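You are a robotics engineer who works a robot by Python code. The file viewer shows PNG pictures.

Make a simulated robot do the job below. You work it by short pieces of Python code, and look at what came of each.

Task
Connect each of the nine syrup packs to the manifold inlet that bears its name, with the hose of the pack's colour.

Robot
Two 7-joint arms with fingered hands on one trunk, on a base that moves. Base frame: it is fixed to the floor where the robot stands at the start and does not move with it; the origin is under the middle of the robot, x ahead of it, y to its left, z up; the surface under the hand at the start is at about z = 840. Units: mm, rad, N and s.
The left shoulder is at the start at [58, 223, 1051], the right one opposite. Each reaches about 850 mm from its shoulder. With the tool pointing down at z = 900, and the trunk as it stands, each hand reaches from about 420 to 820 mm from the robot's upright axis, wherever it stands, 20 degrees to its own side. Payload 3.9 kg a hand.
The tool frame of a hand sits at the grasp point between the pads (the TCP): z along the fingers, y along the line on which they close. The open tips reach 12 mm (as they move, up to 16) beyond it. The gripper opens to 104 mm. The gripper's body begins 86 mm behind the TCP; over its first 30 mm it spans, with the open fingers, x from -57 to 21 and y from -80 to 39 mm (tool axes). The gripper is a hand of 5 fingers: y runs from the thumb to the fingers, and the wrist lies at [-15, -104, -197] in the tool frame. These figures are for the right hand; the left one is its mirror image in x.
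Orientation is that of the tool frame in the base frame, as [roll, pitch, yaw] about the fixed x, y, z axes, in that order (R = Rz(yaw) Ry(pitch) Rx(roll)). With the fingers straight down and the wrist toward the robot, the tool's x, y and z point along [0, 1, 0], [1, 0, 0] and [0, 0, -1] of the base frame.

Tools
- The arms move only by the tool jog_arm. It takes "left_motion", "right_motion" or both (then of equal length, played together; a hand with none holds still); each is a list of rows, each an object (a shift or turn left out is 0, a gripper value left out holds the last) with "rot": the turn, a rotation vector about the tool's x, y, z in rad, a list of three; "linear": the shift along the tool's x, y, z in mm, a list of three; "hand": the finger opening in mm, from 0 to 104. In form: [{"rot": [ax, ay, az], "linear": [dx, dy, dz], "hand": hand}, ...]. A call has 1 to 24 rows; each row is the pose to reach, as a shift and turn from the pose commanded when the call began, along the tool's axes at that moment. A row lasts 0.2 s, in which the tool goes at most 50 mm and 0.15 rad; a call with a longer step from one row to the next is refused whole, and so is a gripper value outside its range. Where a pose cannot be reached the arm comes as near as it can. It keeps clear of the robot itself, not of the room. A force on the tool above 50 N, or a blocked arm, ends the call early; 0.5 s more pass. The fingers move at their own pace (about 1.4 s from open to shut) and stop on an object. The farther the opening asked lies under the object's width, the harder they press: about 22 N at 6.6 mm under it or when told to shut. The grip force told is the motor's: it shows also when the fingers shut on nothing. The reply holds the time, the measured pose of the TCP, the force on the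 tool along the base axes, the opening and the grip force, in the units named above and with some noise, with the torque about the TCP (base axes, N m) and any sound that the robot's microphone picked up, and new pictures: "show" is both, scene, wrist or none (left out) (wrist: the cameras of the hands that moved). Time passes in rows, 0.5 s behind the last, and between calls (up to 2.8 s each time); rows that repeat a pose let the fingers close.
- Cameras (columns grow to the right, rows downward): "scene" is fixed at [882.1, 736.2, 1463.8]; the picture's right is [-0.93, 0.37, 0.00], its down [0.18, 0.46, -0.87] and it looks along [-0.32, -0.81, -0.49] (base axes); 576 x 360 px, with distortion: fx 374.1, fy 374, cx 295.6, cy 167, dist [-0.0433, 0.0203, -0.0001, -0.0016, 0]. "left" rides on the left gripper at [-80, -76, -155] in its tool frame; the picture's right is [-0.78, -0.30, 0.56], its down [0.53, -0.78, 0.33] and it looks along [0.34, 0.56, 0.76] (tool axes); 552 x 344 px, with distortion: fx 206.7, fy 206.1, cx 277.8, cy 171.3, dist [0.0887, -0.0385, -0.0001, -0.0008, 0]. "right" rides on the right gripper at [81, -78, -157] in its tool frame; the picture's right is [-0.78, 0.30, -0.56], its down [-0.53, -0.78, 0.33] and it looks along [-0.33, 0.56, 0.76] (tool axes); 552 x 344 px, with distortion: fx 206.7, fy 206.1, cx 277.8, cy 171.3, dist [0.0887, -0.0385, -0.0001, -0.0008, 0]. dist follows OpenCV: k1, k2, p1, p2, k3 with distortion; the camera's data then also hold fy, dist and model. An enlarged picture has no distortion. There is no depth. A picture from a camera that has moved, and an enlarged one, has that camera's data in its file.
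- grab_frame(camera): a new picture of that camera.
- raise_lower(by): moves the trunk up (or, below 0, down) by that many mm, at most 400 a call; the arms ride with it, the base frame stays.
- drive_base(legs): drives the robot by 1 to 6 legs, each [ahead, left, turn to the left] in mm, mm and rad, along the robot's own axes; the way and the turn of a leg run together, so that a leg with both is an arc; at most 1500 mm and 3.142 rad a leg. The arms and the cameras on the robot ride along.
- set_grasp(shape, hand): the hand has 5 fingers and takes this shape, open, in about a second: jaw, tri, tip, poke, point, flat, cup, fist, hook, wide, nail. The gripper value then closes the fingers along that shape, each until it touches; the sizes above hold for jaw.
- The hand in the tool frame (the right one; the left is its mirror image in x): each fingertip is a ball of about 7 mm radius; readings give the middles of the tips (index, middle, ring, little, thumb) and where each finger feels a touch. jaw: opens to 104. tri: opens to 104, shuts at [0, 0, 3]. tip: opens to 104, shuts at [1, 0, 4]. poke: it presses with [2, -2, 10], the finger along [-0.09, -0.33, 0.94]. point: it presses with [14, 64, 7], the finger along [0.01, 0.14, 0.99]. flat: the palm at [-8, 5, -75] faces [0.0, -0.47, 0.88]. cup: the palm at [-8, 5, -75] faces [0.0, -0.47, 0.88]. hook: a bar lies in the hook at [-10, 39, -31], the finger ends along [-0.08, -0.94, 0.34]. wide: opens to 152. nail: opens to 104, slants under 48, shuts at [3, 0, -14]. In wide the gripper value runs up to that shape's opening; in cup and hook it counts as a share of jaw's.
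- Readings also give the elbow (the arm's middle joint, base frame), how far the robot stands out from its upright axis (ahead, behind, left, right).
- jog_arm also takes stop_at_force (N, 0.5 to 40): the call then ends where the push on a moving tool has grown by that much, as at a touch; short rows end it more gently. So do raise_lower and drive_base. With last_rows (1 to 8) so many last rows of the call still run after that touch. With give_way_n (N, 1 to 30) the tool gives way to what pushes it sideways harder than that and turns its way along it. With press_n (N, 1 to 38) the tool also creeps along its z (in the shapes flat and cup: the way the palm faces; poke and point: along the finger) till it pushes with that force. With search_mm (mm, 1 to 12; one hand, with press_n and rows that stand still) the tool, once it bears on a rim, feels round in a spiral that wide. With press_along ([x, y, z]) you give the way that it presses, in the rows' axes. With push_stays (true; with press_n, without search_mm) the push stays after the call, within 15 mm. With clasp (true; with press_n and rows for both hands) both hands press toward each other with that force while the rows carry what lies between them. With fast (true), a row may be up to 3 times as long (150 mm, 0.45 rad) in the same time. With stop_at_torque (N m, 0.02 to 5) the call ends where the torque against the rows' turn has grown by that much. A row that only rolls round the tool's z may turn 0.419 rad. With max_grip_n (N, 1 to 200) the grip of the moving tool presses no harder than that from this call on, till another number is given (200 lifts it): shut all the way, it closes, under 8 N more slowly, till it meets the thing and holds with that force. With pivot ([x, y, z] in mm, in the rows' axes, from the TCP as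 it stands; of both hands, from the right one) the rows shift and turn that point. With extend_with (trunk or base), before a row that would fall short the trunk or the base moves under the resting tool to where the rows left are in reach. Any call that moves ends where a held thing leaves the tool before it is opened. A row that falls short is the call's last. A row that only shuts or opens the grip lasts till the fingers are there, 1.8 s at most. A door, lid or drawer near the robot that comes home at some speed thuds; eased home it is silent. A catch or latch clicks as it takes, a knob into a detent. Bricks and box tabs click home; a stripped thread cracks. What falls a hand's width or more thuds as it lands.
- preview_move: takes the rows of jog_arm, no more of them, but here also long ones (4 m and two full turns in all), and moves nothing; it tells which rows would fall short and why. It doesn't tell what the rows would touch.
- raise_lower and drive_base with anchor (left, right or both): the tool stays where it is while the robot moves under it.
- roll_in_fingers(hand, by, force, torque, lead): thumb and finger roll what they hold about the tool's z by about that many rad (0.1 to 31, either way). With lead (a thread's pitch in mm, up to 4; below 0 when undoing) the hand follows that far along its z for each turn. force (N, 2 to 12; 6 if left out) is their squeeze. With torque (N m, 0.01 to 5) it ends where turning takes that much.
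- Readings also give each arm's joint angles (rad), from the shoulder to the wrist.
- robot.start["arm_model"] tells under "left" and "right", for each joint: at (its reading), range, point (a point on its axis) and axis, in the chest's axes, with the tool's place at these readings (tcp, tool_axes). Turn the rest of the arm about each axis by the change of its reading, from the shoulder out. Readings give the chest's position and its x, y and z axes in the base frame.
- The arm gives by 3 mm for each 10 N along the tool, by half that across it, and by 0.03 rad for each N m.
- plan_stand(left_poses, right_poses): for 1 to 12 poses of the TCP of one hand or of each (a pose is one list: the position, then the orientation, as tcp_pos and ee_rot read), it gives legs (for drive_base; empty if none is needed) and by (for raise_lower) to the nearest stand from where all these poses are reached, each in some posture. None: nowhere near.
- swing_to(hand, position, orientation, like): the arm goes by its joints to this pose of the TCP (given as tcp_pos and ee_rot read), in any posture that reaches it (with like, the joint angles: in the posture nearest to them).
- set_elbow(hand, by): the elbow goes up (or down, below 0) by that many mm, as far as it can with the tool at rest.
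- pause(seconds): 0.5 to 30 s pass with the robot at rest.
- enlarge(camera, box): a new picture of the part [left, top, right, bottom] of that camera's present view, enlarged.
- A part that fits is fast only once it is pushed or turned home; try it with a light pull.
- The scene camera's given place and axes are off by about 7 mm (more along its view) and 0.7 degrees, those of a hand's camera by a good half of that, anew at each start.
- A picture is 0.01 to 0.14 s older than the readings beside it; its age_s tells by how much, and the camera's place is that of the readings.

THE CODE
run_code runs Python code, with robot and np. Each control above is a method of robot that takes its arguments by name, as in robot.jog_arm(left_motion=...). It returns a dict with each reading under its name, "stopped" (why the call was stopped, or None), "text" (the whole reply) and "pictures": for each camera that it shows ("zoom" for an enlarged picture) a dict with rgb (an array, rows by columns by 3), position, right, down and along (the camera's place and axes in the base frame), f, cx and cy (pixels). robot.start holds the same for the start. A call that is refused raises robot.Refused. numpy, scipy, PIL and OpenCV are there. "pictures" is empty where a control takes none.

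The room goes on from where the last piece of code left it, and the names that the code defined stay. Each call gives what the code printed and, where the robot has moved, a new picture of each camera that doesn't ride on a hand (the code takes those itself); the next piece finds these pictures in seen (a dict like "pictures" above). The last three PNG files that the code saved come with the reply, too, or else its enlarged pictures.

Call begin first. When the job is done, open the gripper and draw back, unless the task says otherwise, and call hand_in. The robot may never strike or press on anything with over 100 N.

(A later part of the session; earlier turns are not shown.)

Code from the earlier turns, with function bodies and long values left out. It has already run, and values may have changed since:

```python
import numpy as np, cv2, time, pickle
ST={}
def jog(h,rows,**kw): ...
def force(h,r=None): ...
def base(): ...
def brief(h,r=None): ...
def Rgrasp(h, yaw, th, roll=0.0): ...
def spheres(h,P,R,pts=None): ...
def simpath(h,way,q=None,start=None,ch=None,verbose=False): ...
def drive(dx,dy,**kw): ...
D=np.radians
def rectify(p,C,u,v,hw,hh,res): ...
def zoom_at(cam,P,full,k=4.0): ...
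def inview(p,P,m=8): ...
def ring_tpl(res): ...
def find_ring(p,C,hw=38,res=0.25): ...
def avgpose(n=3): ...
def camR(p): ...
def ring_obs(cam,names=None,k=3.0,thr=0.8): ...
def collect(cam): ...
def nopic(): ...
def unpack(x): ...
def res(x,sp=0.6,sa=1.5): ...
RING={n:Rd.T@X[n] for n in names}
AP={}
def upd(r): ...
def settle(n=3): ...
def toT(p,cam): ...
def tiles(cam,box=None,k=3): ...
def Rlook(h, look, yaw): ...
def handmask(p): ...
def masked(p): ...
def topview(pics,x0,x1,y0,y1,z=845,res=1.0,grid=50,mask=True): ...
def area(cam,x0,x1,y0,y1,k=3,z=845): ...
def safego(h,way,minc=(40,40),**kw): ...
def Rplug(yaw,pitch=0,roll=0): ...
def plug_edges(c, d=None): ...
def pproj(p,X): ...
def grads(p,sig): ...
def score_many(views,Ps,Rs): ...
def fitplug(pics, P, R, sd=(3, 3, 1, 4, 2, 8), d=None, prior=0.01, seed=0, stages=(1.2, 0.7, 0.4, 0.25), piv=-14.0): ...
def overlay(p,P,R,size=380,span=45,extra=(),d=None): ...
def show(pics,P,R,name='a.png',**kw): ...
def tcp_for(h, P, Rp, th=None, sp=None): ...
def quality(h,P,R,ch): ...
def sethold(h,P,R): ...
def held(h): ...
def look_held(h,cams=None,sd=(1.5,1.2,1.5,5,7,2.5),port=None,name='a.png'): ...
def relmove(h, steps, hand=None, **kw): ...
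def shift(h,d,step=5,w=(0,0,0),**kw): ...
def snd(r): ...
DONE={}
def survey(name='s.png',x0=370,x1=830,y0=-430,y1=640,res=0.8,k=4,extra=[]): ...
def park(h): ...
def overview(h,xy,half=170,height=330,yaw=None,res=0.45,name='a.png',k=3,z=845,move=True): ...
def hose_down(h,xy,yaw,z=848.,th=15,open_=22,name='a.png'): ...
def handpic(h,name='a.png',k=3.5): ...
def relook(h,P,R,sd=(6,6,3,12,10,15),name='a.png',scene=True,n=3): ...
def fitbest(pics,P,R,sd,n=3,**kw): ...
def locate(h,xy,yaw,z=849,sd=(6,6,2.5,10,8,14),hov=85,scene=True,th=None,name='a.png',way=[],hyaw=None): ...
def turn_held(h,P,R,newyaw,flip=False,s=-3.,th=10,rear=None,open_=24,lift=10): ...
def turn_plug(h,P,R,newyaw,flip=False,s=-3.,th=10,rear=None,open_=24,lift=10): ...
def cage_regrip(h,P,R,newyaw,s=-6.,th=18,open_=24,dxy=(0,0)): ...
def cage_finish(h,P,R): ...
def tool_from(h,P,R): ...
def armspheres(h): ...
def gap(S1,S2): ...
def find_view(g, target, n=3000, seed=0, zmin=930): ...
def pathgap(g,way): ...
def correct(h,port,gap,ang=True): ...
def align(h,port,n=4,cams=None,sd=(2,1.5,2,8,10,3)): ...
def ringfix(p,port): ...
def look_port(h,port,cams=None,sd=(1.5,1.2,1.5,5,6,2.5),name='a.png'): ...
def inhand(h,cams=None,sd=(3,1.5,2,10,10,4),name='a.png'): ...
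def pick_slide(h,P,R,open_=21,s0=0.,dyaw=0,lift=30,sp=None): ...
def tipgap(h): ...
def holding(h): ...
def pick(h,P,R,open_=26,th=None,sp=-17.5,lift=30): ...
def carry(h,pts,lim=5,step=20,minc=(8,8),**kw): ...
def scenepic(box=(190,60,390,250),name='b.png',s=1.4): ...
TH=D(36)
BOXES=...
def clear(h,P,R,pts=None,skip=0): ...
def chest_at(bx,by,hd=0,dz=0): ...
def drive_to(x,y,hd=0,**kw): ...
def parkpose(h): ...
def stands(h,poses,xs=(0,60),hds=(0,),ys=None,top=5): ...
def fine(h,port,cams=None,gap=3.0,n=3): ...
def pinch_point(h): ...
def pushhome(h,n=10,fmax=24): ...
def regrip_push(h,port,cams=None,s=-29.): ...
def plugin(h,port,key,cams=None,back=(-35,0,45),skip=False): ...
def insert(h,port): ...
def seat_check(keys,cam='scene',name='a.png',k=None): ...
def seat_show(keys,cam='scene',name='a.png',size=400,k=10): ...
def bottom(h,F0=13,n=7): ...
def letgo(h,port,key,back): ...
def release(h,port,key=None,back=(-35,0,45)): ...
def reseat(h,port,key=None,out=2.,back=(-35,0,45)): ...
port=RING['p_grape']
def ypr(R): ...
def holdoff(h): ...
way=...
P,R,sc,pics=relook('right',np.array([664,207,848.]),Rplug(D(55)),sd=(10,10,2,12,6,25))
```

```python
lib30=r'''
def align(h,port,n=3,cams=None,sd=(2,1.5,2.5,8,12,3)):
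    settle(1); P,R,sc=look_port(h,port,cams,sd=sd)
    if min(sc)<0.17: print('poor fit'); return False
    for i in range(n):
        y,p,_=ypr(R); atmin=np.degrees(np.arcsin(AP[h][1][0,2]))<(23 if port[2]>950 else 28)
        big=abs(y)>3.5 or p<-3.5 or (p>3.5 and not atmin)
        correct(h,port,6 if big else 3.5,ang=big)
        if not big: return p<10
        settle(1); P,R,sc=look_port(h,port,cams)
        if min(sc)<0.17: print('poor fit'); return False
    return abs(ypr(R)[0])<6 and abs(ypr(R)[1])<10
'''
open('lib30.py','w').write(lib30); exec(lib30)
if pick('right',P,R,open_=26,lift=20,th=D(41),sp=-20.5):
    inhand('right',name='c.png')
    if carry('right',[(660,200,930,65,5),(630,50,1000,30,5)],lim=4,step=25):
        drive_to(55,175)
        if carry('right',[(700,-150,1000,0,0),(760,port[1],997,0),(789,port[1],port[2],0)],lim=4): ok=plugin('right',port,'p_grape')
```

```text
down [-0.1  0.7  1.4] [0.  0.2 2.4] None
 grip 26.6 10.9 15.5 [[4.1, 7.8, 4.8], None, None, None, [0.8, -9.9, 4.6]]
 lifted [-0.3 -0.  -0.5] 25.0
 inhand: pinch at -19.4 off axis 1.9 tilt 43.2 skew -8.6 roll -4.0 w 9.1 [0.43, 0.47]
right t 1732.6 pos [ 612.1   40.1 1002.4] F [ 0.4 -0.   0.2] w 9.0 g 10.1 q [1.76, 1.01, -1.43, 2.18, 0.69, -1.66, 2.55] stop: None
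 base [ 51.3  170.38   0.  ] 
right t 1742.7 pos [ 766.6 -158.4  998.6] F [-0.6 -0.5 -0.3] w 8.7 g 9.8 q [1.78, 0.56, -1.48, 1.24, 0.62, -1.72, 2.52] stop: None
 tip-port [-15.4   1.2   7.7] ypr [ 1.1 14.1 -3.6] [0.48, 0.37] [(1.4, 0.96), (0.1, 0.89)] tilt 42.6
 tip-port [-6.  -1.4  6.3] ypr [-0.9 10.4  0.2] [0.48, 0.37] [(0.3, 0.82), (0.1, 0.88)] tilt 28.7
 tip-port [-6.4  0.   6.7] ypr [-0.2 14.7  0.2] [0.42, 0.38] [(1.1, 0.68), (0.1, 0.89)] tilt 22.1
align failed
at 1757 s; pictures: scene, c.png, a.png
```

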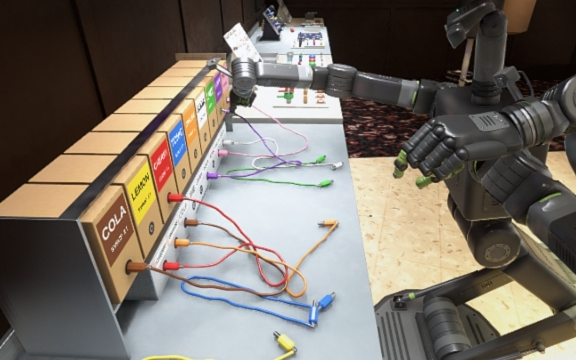

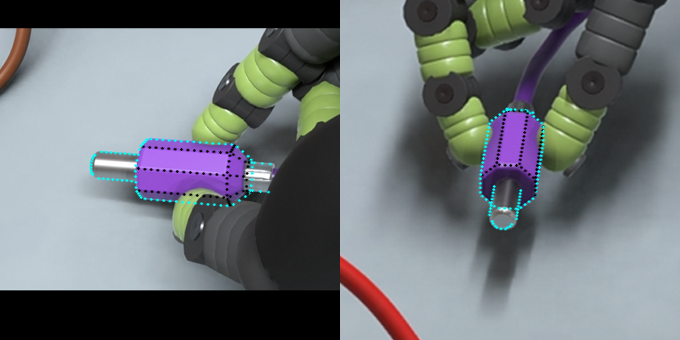

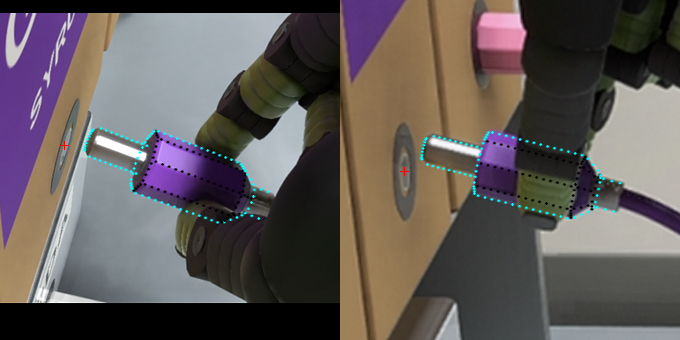

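```python
ok=fine('right',port,gap=2.5,n=4); print(ok)
if ok:
    P,R=held('right'); gap0=port[0]-(P+16*R[:,0])[0]; x0=AP['right'][0].copy()
    r=shift('right',[gap0+5,0,0],1.0,stop_at_force=3); settle(2); print(AP['right'][0]-x0,gap0,force('right'))
    P,R,sc=look_port('right',port,name='b.png')
```

```text
tip-port [-5.1  1.2  4.9] ypr [ 0.7 22.5 -0.6] [0.37, 0.35] [(1.4, 0.69), (0.1, 0.84)] tilt 22.1
 tip-port [-2.6 -1.   0.6] ypr [ 0.8 23.6 -0.4] [0.38, 0.35] [(0.5, 0.71), (0.1, 0.79)] tilt 22.1
 tip-port [-2.7  0.3  0.9] ypr [ 0.6 23.9 -0.1] [0.39, 0.35] [(0.6, 0.69), (0.1, 0.78)] tilt 22.1
 tip-port [-2.5  0.1 -0.2] ypr [ 0.5 24.1  0.1] [0.39, 0.34] [(0.6, 0.69), (0.1, 0.76)] tilt 22.1
True
[ 6.657 -0.457 -0.232] 2.524606201739971 [-0.987 -0.983  0.9  ]
 tip-port [2.7 0.  0.4] ypr [-0.5 24.7  0.8] [0.34, 0.34] [(None, 0.39), (None, 0.35)] tilt 22.2
at 1767 s; pictures: scene, a.png, b.png
```

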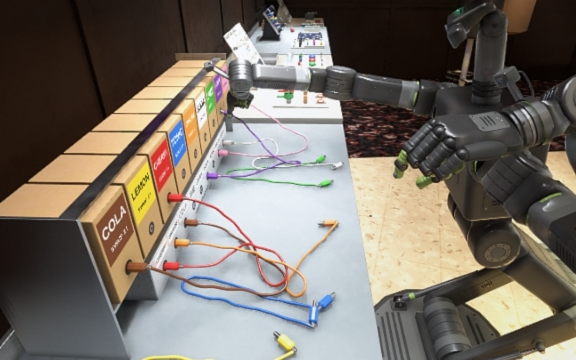

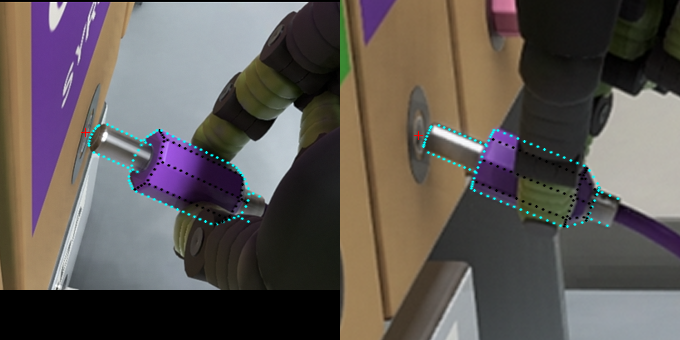

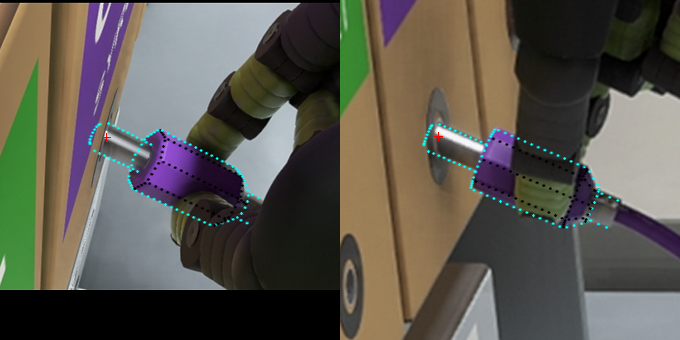

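```python
def level_in(h,port,push=3.0):
    P,R=held(h); tip=P+16*R[:,0]; pp=pinch_point(h); L=np.linalg.norm(tip-pp); a0=np.arcsin((port[2]-pp[2])/L); steps=[]
    n=max(3,int(np.degrees(a0)/2.5))
    for t in np.arange(1,n+1)/n:
        a=a0*(1-t); steps.append(([L*(np.cos(a0)-np.cos(a))+push*t,(port[1]-pp[1])*t,L*(np.sin(a0)-np.sin(a))],[0,0,0]))
    r=relmove(h,steps,stop_at_force=7); settle(2); print(' levelled',round(np.degrees(a0)),force(h).round(1),r['stopped'] and 'stopped')
    tip2=np.array([tip[0]+push,port[1],port[2]]); sethold(h,tip2-[16,0,0],Rplug(0,0,D(ypr(R)[2])))
level_in('right',port); P,R,sc=look_port('right',port,sd=(2,1,1.5,5,7,2.5))
```

```text
levelled 19 [-6.2 -2.1 -3.2] None
 tip-port [ 3.6 -0.5 -0.3] ypr [0.1 7.6 1.3] [0.3, 0.37] [(None, 0.36), (None, 0.45)] tilt 21.9
at 1770 s; pictures: scene, a.png
```

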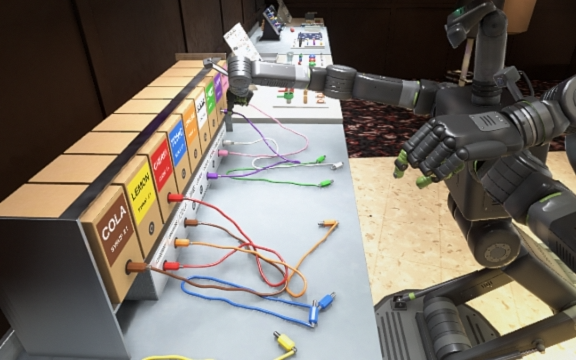

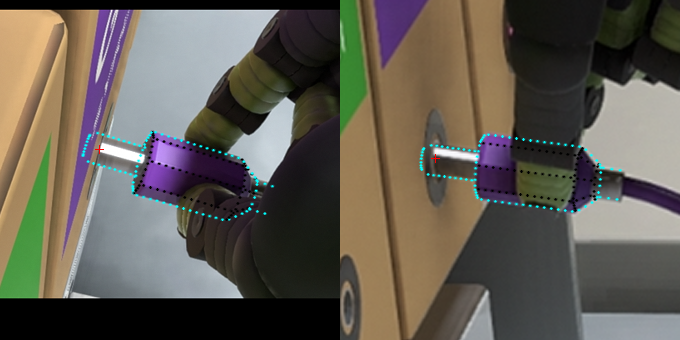

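```python
shift('right',[0,-0.5,3.5],1.0,stop_at_force=8); settle(2); print(force('right')); P,R,sc=look_port('right',port,sd=(2,1,1.5,5,5,2.5))
if abs(ypr(R)[1])<5:
    shift('right',[4,0,0],1.0,stop_at_force=6); settle(2); print(force('right')); sethold('right',*held('right')); P,R,sc=look_port('right',port,sd=(2.5,1,1.5,5,4,2.5),name='b.png')
```

```text
[-4.105 -1.596 -3.5  ]
 tip-port [ 4.4 -0.6 -0.7] ypr [-0.8  2.2  0.2] [0.35, 0.33] [(None, 0.38), (None, 0.58)] tilt 21.6
[-4.652 -0.854 -3.   ]
 tip-port [ 7.6  0.3 -0.5] ypr [-0.5  1.7  1.6] [0.34, 0.28] [(None, 0.43), (None, 0.56)] tilt 21.6
at 1774 s; pictures: scene, a.png, b.png
```

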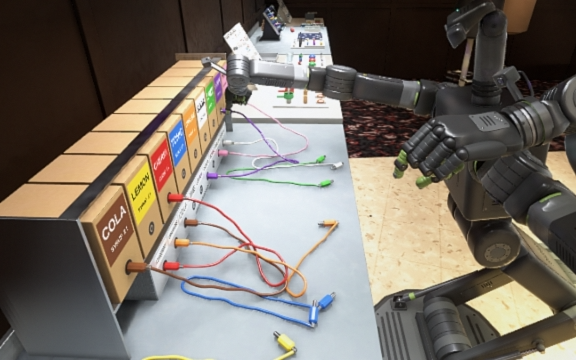

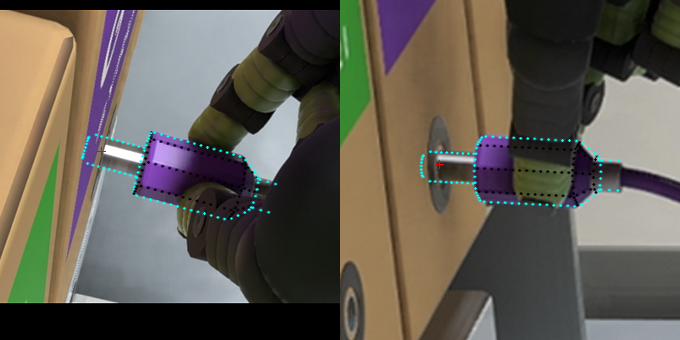

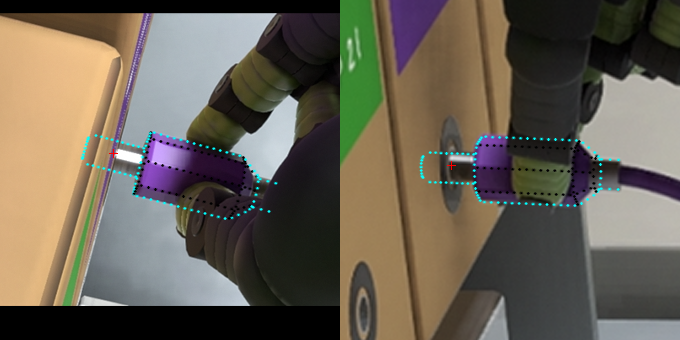

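```python
shift('right',[1,0.4,-1.0],1.0)
ok=pushhome('right',n=6,fmax=16)
if not ok: ok=regrip_push('right',port)
if ok: release('right',port,'p_grape',(-45,0,40))
```

```text
push [(0.1, -7.6), (3.0, -9.6), (3.3, -11.3), (3.6, -12.6), (4.3, -10.4), (4.5, -9.4)] []
 tip-port [13.6  0.7  0.1] ypr [-1.   1.  -1.9] [0.41, 0.24] [(None, 0.41), (None, 0.57)] tilt 22.0
unexpected depth
at 1786 s; pictures: scene, a.png
```

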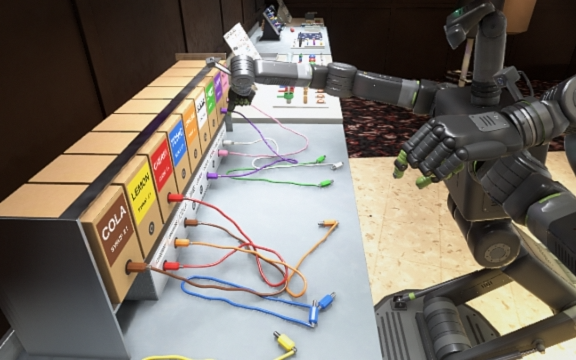

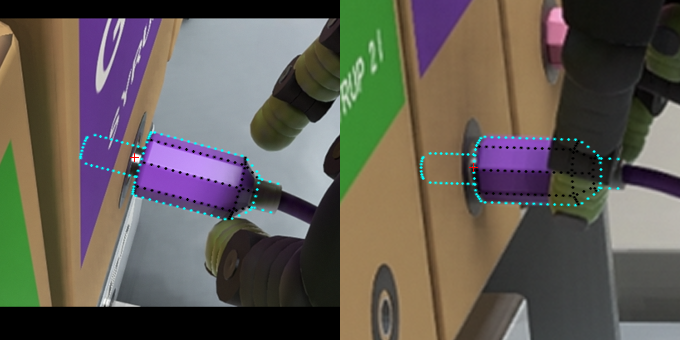

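```python
brief('right'); P,R=held('right'); d=np.array([P[0]-29,port[1],port[2]])-pinch_point('right'); print(d)
shift('right',d,2,w=[0,-0.1,0]); settle(2); d=np.array([P[0]-29,port[1],port[2]])-pinch_point('right'); print(d)
if np.linalg.norm(d)>1.3: shift('right',d,2)
r=jog('right',[{'hand':0}]); print(snd(r)); r=upd(robot.pause(seconds=0.5)); print(snd(r),tipgap('right'),force('right'))
ok=pushhome('right',n=6,fmax=18); brief('right'); settle(1); _=handpic('right')
```

```text
right t 1786.1 pos [ 783.8 -158.7  998.1] F [-0.1 -0.  -0.6] w 23.6 g 0.1 q [1.86, 0.27, -1.51, 0.62, 0.76, -1.72, 2.06] stop: None
[ 2.66   0.574 -0.683]
[ 0.461  0.404 -0.703]
[]
[] 24.301851781294364 [-2.723 -0.766 -0.2  ]
 push [(-1.4, -8.6)] ['heard: snap']
right t 1790.9 pos [ 784.  -159.1  998.6] F [-8.6 -0.4  0.4] w 5.5 g 21.9 q [1.84, 0.35, -1.5, 0.78, 0.73, -1.72, 2.18] stop: None
at 1791 s; pictures: scene, a.png
```

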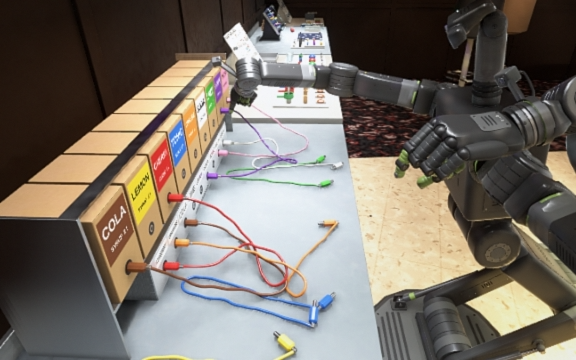

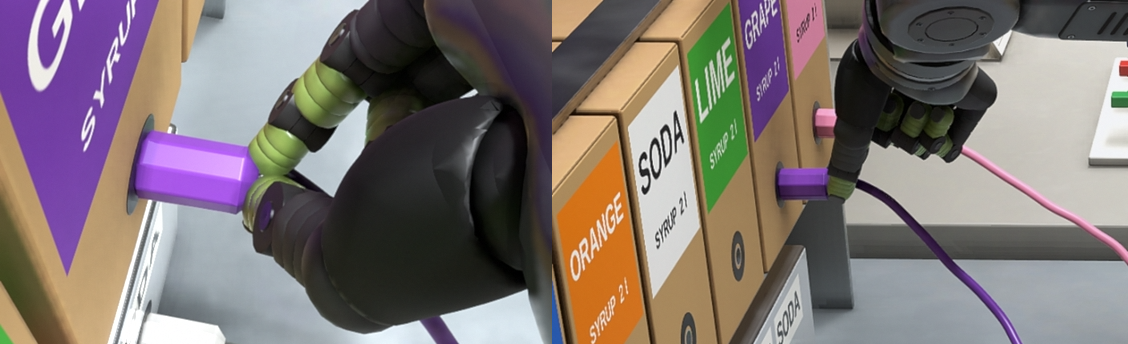

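```python
release('right',port,'p_grape',(-45,0,40)); shift('right',[-60,0,60],20); park('right'); v=survey(res=0.9)
```

```text
pull test [ 2.7 -2.3  0.6] [-3.3  0.4 -1. ]
 seated with [-14.6  -1.   -0.2] [-1.6  0.3 -2.1]
at 1814 s; pictures: scene, b.png, s.png
```

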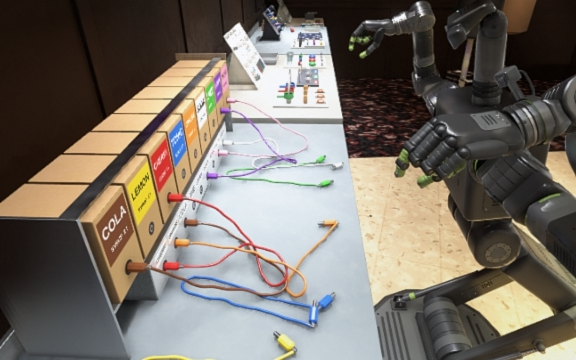

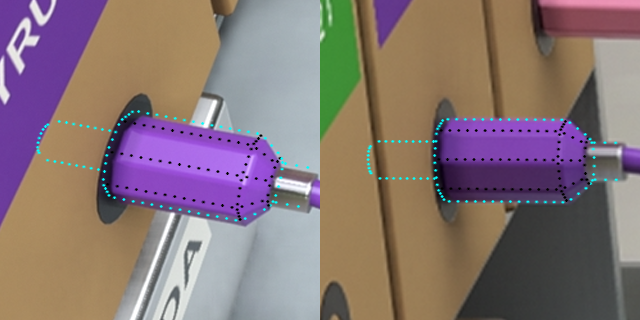

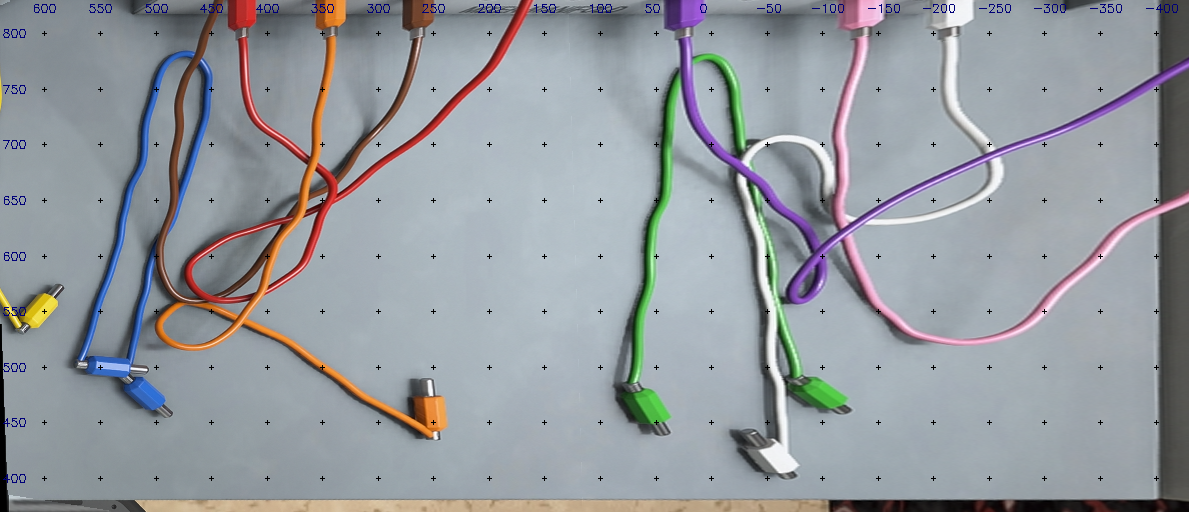

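```python
import inspect, os
print(os.listdir('/workdir/runs/start0')[:80])
survey(res=0.9)
print(DONE)
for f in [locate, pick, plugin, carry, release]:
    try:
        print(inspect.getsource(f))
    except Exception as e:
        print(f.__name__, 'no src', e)
```

```text
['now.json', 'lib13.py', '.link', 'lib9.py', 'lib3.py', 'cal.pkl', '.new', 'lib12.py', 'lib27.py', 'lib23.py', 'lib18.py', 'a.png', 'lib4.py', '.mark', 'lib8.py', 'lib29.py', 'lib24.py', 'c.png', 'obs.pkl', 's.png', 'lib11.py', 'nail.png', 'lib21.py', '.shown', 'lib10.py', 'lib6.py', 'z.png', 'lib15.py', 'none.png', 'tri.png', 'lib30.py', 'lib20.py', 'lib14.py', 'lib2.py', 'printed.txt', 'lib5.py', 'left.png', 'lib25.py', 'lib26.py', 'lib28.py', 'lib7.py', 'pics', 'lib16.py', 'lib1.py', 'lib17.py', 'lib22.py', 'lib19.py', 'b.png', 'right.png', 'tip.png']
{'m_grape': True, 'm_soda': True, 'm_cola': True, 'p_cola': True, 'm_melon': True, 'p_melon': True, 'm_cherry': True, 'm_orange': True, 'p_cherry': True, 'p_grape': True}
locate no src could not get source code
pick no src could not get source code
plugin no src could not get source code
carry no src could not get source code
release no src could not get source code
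at 1814 s; pictures: s.png
```

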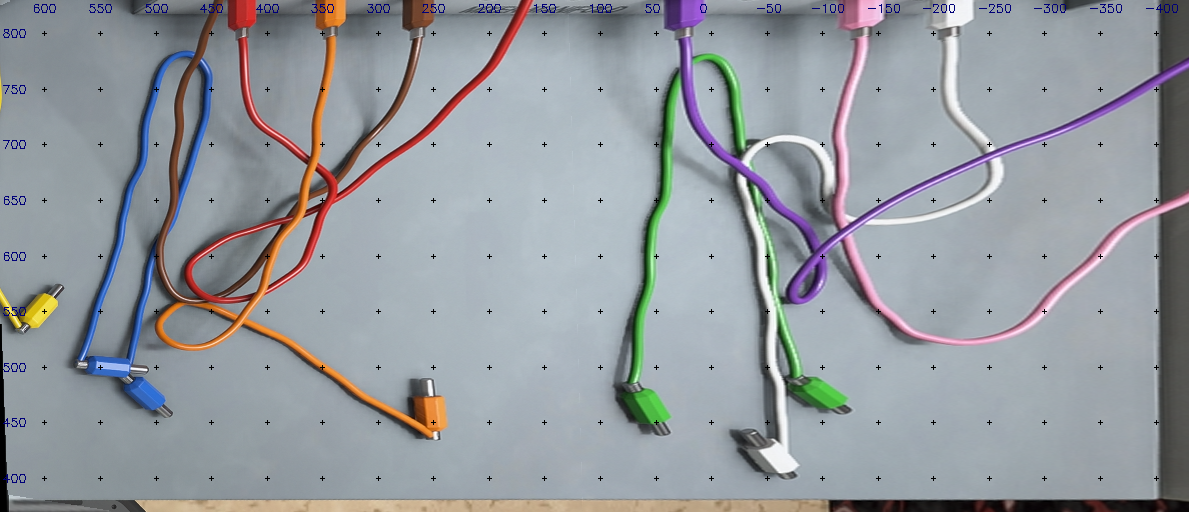

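```python
import ast
srcs={}
for i in range(1,40):
    p=f'/workdir/runs/start0/lib{i}.py'
    if os.path.exists(p):
        t=open(p).read()
        try:
            tree=ast.parse(t)
        except Exception as e:
            print(i,'parse fail',e); continue
        for n in tree.body:
            if isinstance(n,ast.FunctionDef):
                srcs[n.name]=(i,ast.get_source_segment(t,n))
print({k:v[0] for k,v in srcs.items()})
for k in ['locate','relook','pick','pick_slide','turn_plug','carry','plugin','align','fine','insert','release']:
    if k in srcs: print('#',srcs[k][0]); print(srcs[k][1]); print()
```

```text
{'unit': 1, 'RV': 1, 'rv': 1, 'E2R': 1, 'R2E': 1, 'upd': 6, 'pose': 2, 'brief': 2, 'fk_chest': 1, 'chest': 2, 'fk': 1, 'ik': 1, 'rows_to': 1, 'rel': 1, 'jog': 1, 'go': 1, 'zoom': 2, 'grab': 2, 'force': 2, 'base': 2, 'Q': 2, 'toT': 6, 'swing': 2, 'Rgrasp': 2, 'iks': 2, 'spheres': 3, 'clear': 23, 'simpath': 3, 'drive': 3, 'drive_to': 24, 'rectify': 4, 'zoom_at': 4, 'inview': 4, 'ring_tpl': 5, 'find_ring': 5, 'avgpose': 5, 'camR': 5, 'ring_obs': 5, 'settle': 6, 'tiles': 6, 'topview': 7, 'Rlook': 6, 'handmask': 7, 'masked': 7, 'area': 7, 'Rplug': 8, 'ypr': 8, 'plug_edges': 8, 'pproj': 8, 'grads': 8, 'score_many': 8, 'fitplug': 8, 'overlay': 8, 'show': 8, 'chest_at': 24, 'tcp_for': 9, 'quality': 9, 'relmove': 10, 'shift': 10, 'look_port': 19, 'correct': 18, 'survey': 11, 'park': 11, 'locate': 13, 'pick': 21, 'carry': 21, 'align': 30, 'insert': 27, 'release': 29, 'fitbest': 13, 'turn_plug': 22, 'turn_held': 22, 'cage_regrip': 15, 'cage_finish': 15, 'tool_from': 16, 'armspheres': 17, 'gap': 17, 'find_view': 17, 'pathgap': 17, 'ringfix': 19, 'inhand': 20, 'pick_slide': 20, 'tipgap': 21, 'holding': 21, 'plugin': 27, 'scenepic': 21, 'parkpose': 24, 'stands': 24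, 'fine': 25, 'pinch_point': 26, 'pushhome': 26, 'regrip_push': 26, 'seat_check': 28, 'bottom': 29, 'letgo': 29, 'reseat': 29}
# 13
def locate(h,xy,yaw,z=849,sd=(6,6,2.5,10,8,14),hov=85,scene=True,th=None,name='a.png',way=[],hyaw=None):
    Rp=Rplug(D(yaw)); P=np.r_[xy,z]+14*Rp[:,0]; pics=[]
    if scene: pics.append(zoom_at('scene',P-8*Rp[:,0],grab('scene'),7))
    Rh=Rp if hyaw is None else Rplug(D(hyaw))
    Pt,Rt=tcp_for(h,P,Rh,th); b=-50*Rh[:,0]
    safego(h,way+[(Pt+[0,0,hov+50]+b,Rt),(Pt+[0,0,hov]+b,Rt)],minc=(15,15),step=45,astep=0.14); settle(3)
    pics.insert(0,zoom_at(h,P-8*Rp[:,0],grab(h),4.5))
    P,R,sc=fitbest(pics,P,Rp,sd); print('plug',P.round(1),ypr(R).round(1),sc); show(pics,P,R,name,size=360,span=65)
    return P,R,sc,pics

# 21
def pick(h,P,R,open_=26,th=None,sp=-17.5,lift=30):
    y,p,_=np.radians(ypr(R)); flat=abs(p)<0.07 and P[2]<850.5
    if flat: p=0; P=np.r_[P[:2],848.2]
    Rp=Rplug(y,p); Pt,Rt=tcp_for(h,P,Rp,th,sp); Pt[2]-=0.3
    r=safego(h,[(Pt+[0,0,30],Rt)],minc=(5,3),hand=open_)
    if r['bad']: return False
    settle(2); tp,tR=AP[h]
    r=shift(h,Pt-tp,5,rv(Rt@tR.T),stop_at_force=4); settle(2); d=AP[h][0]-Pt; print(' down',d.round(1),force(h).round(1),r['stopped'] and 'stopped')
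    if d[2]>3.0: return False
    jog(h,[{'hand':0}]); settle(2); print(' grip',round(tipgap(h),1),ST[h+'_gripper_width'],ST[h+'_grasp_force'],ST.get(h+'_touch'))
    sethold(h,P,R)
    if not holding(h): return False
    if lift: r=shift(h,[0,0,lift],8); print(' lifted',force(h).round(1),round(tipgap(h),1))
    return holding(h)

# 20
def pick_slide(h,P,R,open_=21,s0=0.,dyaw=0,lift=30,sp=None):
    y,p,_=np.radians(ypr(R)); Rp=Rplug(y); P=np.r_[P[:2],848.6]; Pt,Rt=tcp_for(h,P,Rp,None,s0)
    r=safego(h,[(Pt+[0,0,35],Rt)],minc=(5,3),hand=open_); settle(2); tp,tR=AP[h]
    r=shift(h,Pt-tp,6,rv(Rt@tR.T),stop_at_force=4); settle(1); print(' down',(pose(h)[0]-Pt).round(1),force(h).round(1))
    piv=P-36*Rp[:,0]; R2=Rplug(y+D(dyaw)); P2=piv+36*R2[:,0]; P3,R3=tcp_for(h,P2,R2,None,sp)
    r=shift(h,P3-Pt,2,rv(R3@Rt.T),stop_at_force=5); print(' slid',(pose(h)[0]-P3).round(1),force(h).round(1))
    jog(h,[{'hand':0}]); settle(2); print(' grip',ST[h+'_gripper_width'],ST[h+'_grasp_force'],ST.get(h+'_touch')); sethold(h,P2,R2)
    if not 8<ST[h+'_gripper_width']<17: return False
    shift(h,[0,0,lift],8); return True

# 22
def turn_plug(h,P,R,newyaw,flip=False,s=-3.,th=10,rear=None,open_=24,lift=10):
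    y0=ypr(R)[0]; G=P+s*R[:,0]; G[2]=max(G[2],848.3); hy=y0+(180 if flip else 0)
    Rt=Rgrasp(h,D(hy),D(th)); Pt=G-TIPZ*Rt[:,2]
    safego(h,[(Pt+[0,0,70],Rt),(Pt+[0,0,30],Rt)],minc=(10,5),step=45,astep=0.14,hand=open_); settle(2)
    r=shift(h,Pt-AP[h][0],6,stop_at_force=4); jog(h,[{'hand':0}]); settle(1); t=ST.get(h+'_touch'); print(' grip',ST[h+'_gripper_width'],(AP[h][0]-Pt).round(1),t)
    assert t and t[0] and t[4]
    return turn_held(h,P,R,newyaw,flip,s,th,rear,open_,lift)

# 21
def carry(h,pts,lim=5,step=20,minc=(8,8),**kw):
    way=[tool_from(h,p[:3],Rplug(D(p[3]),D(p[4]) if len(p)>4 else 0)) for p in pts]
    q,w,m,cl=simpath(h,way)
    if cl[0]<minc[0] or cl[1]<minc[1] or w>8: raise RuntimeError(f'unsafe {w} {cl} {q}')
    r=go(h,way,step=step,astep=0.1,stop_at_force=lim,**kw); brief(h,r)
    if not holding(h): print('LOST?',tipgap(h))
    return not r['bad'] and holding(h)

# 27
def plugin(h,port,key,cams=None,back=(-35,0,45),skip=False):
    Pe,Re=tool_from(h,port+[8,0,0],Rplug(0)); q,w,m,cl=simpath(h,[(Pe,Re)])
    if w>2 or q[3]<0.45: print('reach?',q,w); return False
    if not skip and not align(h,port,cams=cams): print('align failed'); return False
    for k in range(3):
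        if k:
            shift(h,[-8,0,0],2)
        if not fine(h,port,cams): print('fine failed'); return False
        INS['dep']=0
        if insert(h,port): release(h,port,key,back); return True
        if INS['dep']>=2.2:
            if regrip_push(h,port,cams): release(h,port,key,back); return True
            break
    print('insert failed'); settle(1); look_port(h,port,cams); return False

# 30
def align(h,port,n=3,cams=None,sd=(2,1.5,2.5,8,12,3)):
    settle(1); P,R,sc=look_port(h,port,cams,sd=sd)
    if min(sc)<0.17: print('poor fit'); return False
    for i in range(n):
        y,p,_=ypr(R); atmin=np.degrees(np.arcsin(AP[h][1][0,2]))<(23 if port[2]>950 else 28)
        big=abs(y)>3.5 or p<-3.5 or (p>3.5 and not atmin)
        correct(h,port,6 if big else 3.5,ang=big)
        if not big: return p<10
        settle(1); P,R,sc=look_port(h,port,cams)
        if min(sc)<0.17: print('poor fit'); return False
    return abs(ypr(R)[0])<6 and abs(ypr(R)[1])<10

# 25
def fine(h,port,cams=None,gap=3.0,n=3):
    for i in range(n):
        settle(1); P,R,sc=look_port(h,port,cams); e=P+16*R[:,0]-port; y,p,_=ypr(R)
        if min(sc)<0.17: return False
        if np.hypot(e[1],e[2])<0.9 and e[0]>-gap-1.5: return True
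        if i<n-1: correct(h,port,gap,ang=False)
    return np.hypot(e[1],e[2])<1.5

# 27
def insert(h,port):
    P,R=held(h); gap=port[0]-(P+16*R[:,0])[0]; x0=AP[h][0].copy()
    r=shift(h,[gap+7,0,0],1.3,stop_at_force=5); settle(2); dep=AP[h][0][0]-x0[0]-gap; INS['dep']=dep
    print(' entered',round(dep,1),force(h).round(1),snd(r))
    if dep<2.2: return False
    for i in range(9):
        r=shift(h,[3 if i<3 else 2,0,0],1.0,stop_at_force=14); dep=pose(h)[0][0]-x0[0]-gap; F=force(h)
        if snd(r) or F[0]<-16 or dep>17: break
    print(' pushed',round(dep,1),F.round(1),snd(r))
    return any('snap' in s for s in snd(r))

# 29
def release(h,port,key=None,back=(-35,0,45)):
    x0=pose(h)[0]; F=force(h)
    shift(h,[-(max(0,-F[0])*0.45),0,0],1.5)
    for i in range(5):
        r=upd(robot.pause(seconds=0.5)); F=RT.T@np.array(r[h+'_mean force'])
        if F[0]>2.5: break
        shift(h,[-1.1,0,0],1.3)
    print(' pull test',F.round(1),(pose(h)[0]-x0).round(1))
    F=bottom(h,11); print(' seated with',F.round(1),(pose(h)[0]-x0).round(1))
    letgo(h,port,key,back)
at 1814 s; pictures: none, as the robot has not moved
```

```python
h='left'
P=np.array([462-14*0.8,62-14*0.57,848.5])
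print(stands(h,[tcp_for(h,P,Rplug(D(-145))),tcp_for(h,P+[0,0,130],Rplug(D(-145))),tcp_for(h,[520,100,940],Rplug(D(-70))),tcp_for(h,[600,160,940],Rplug(D(0)))],xs=(-60,-30,0,30,50),ys=(-250,-200,-150,-100,-50,0),hds=(0,)))
print(base(), RING['m_lime'])
scenepic([60,60,520,330],'a.png',2) if False else None
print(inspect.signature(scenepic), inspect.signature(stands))
```

```text
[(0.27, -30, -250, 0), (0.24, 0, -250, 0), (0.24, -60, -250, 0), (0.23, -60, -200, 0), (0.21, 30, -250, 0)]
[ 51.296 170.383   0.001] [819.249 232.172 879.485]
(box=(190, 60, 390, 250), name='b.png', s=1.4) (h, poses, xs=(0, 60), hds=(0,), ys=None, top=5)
at 1814 s; pictures: none, as the robot has not moved
```

```python
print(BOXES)
for bx,by in [(-30,-100),(0,-150),(-30,-200)]:
    ch=chest_at(bx,by,0) 
    out=[]
    for PP,yw in [(P,-145),(P+[0,0,130],-145),([520,100,940],-70),([600,160,940],0)]:
        m,q,pts=quality(h,*tcp_for(h,np.array(PP,float),Rplug(D(yw))),ch); out.append((round(m,2),None if q is None else np.round(q,1).tolist()))
    print(bx,by,out)
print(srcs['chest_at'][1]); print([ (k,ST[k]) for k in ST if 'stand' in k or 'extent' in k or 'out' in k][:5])
```

```text
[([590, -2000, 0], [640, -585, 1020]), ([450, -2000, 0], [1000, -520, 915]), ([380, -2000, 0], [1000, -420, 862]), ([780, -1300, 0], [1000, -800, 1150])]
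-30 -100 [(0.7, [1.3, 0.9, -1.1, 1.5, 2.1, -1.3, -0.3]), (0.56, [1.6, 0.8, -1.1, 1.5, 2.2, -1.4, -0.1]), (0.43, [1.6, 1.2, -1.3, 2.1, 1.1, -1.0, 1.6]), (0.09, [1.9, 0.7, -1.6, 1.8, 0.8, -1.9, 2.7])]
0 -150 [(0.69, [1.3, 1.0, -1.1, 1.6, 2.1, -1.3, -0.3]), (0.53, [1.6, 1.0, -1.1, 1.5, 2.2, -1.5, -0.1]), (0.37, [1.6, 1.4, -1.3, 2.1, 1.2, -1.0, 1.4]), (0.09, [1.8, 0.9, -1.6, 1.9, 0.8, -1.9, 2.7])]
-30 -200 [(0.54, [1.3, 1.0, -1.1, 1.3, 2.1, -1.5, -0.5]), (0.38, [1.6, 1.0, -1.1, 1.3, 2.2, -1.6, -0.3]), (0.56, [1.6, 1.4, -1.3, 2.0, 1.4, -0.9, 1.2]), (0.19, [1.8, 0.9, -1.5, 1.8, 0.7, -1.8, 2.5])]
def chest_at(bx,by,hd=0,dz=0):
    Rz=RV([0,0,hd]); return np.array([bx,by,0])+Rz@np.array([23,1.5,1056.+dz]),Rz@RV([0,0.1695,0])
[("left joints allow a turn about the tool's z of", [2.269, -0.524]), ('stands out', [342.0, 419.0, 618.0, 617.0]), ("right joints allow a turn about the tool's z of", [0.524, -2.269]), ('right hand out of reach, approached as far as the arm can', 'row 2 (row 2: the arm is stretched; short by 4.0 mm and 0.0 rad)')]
at 1814 s; pictures: none, as the robot has not moved
```

```python
drive_to(10,-130,0)
h='left'
P,R,sc,pics=locate(h,(462,62),-145)
```

```text
base [   9.84 -128.38    0.  ] 
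plug [453.4  56.6 847.5] [-147.1   -0.2    1.4] [0.47, 0.5]
at 1821 s; pictures: scene, a.png
```

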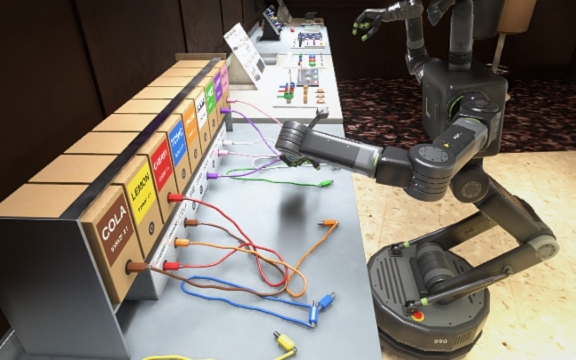

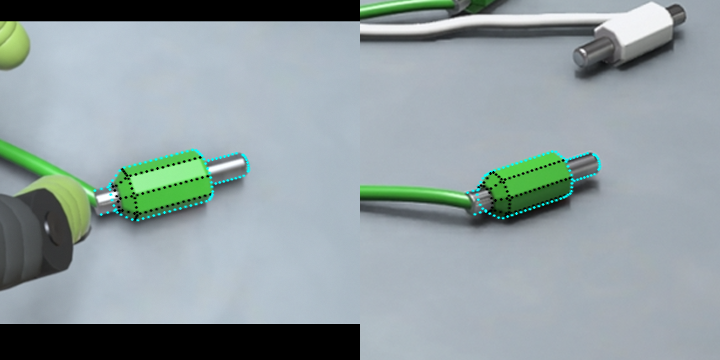

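```python
ok=pick(h,P,R); print(ok)
if ok: inhand(h)
```

```text
down [-0.2  2.   2.1] [0.8 0.7 3. ] stopped
 grip 25.6 12.7 10.4 [[0.8, 9.2, 4.2], None, None, None, [-1.8, -7.9, 2.6]]
 lifted [-0.4 -0.4 -0.4] 25.6
True
 inhand: pinch at -16.6 off axis 1.7 tilt 35.9 skew -2.0 roll -3.0 w 12.7 [0.43, 0.26]
at 1831 s; pictures: scene, a.png
```

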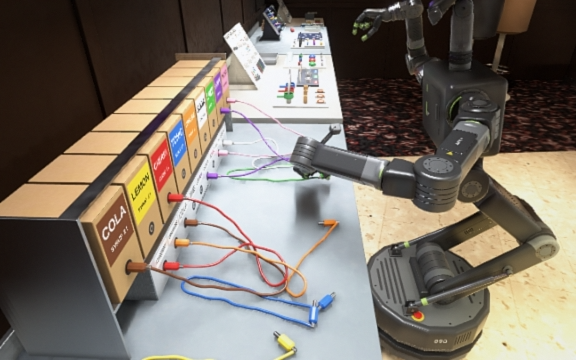

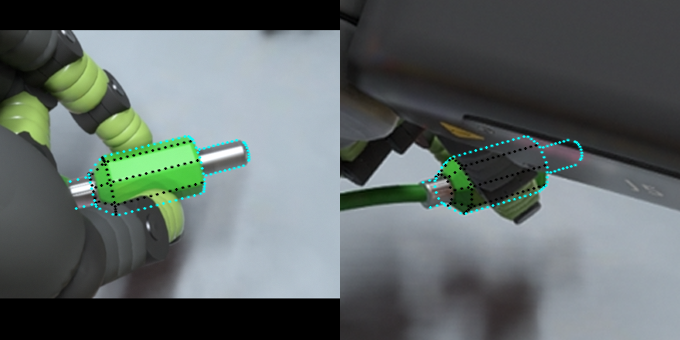

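```python
port=RING['m_lime']
ok=carry(h,[(470,70,950,-147),(520,110,980,-100),(600,170,970,-55),(690,215,930,-15),(720,228,905,0)],lim=4); print(ok)
scenepic()
```

```text
left t 1847.1 pos [699.  226.7 907.9] F [-0.1 -0.  -0.7] w 12.7 g 9.4 q [1.72, 0.71, -1.62, 1.37, 0.72, -1.57, 2.5] stop: None
True
at 1847 s; pictures: scene, b.png
```

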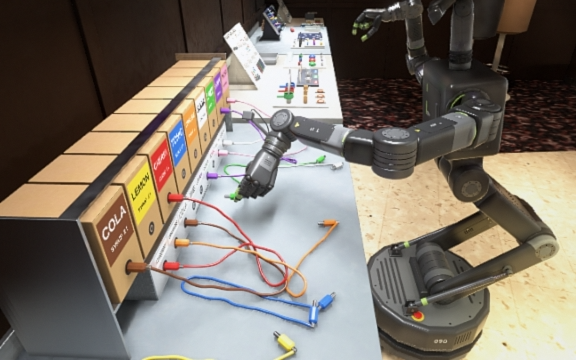

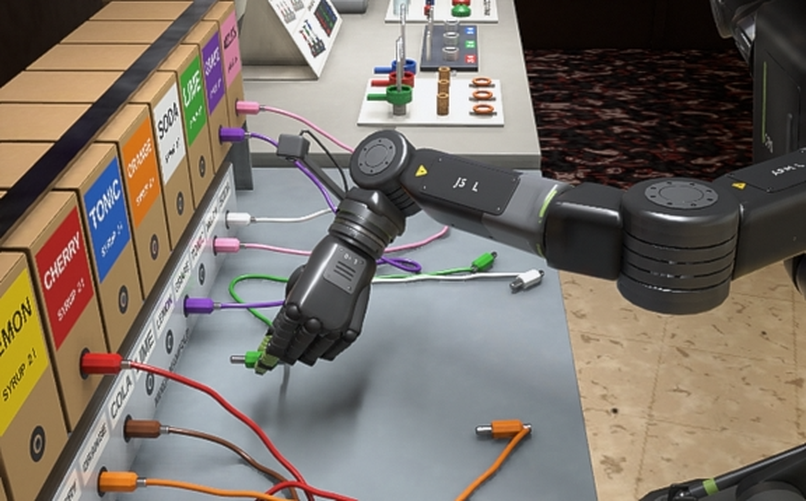

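```python
drive_to(50,-100,0,anchor='left'); settle(1); inhand(h)
ok=carry(h,[(760,port[1],port[2]+6,0),(789,port[1],port[2],0)],lim=4); print(ok)
if ok: print(plugin(h,port,'m_lime'))
```

```text
base [  52.76 -103.29   -0.  ] 
 inhand: pinch at -16.6 off axis 2.5 tilt 35.1 skew -1.5 roll -4.0 w 11.6 [0.43, 0.41]
left t 1854.0 pos [769.9 230.8 883.1] F [-0.3  0.6 -0.2] w 11.6 g 9.8 q [1.68, 0.58, -1.64, 1.2, 0.72, -1.51, 2.5] stop: None
True
 tip-port [-13.6  -0.    0.4] ypr [ 1.   0.5 -2.5] [0.34, 0.3] [(1.1, 0.96), (0.3, 0.89)] tilt 35.4
 tip-port [-3.6 -0.3  0.4] ypr [ 1.   0.1 -3.4] [0.33, 0.28] [(0.8, 0.93), (0.4, 0.83)] tilt 35.4
 entered 5.6 [-2.7  0.9 -0.3] []
 pushed 16.6 [-10.6  -1.5   0.1] ['heard: snap']
 pull test [ 2.5  0.2 -0. ] [-1.6  1.6 -1.1]
 seated with [-11.8  -1.4   0.2] [ 1.2  1.  -0.4]
True
at 1880 s; pictures: scene, a.png, b.png
```

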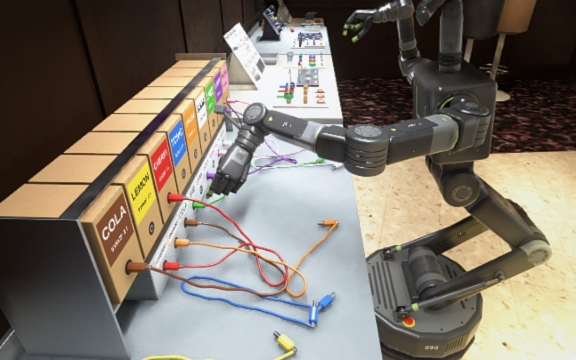

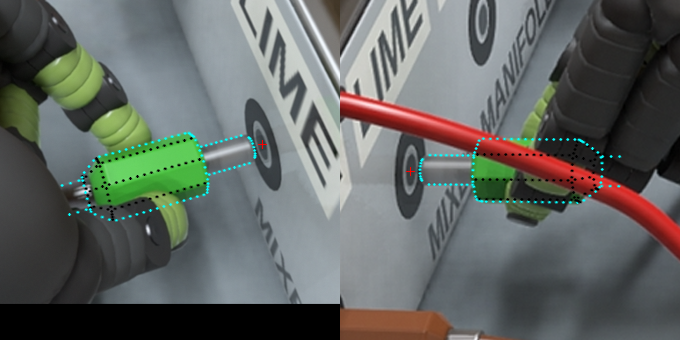

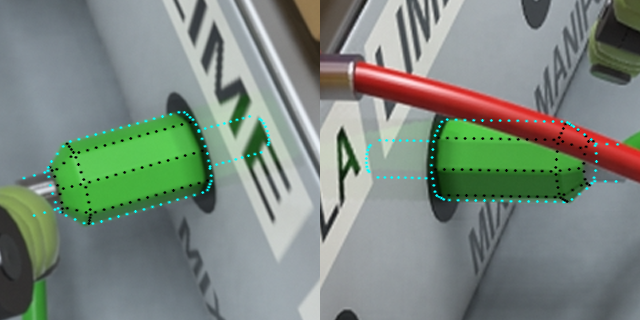

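```python
park(h); survey(res=0.9)
```

```text
at 1884 s; pictures: scene, s.png
```

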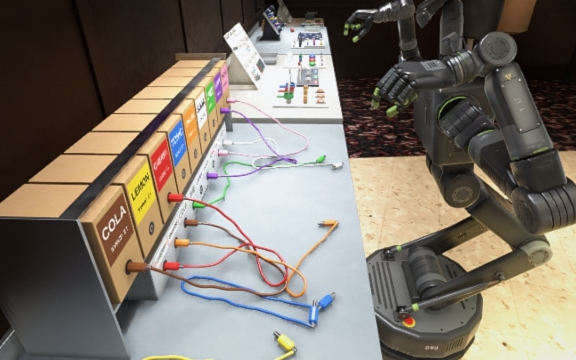

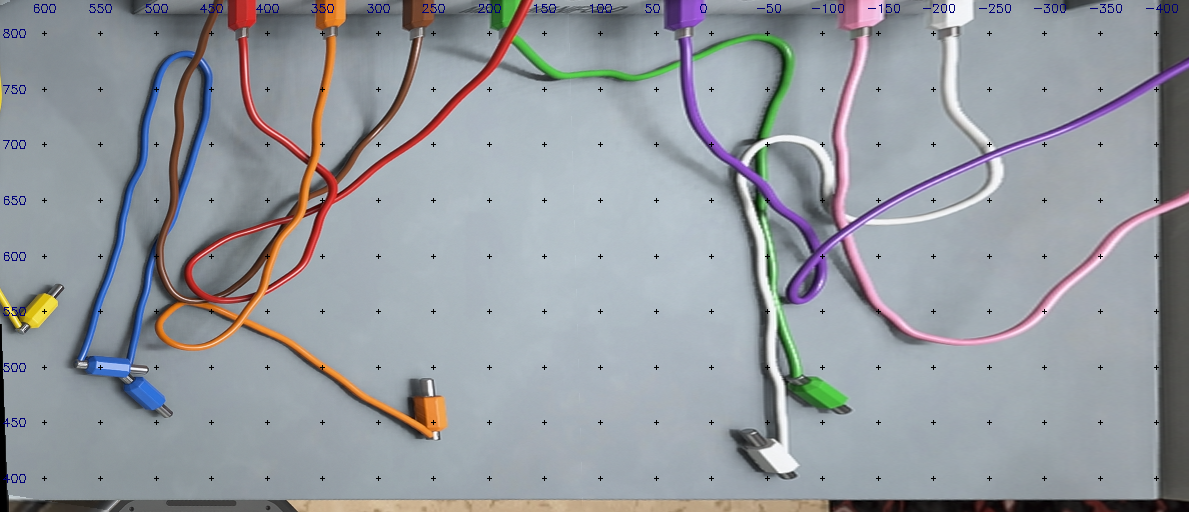

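```python
h='left'
P=np.array([469,500,848.5])
print(stands(h,[tcp_for(h,P,Rplug(D(-130))),tcp_for(h,P+[0,0,130],Rplug(D(-130))),tcp_for(h,[410,450,910],Rplug(D(-125)))],xs=(-90,-60,-30,0),ys=(200,250,300,350,400,450,500),hds=(0,)))
drive_to(-30,350,0)
overview(h,(560,510),half=150,height=300,yaw=-100)
```

```text
[(0.81, -90, 500, 0), (0.76, -90, 450, 0), (0.7, -60, 500, 0), (0.7, -90, 400, 0), (0.66, -60, 450, 0)]
 base [-27.53 352.68  -0.  ] 
Traceback (most recent call last):
  File "code169", line 5, in <module>
    overview(h,(560,510),half=150,height=300,yaw=-100)
    ~~~~~~~~^^^^^^^^^^^^^^^^^^^^^^^^^^^^^^^^^^^^^^^^^^
  File "code36", line 6, in overview
    if move: safego(h,[(P,R)],minc=(30,20),step=45,astep=0.14)
             ~~~~~~^^^^^^^^^^^^^^^^^^^^^^^^^^^^^^^^^^^^^^^^^^^
  File "code19", line 47, in safego
    if cl[0]<minc[0] or cl[1]<minc[1] or w>8: raise RuntimeError(f'unsafe {w} {cl} {q}')
                                              ^^^^^^^^^^^^^^^^^^^^^^^^^^^^^^^^^^^^^^^^^^
RuntimeError: unsafe 359.4 [142 -19] [ 1.96  -0.159 -2.056  0.253  2.357 -2.007  3.002]
at 1887 s; pictures: scene
```

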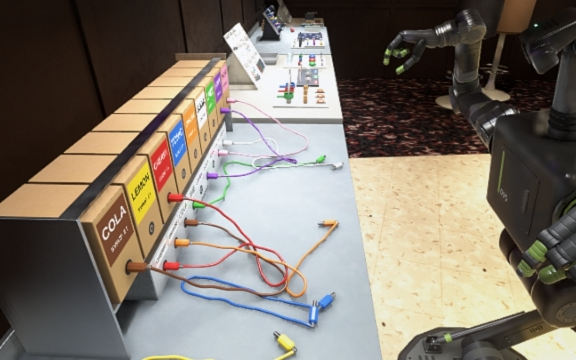

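```python
drive_to(-40,430,0)
P,R,sc,pics=locate(h,(478,511),-130)
handpic(h)
```

```text
base [-38.29 430.69   0.  ] 
plug [467.3 502.6 847.3] [-131.2   -0.8    1.5] [0.39, 0.43]
at 1894 s; pictures: scene, a.png
```

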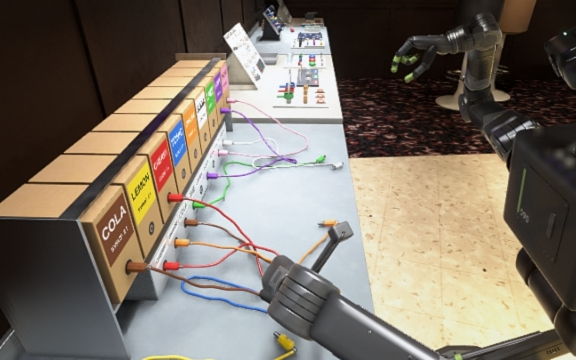

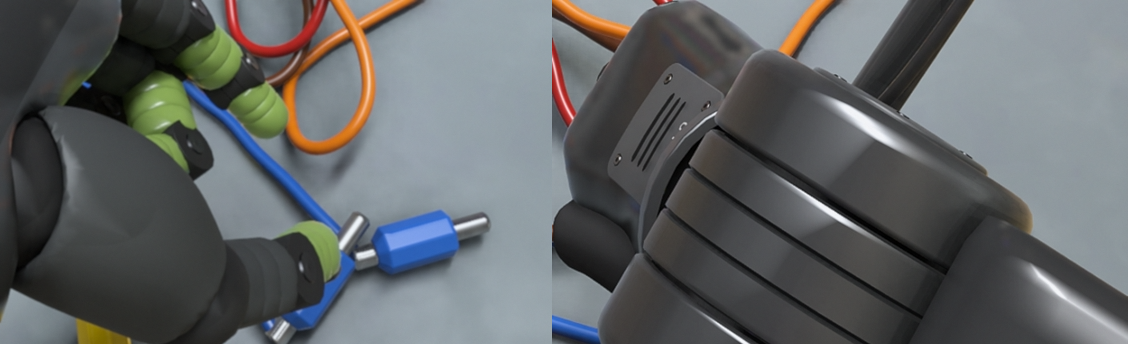

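```python
Rp=Rplug(D(ypr(R)[0])); P0=np.r_[P[:2],848.2]
for th in (36,25):
    Pt,Rt=tcp_for(h,P0,Rp,D(th),-17.5)
    t=np.array(ST[h+'_fingertips'])
    print(th,[ (Rp.T@(Pt+Rt@x-P0)).round().tolist() for x in t])
show(pics,P,R,'a.png',size=420,span=110)
print(ST[h+'_gripper_width'])
```

```text
36 [[-17.0, 22.0, -1.0], [-53.0, -4.0, 36.0], [-72.0, -6.0, 33.0], [-86.0, -8.0, 32.0], [-18.0, -22.0, 0.0]]
25 [[-18.0, 22.0, -1.0], [-46.0, -4.0, 42.0], [-65.0, -6.0, 43.0], [-79.0, -8.0, 45.0], [-18.0, -22.0, 0.0]]
28.5
at 1894 s; pictures: a.png
```

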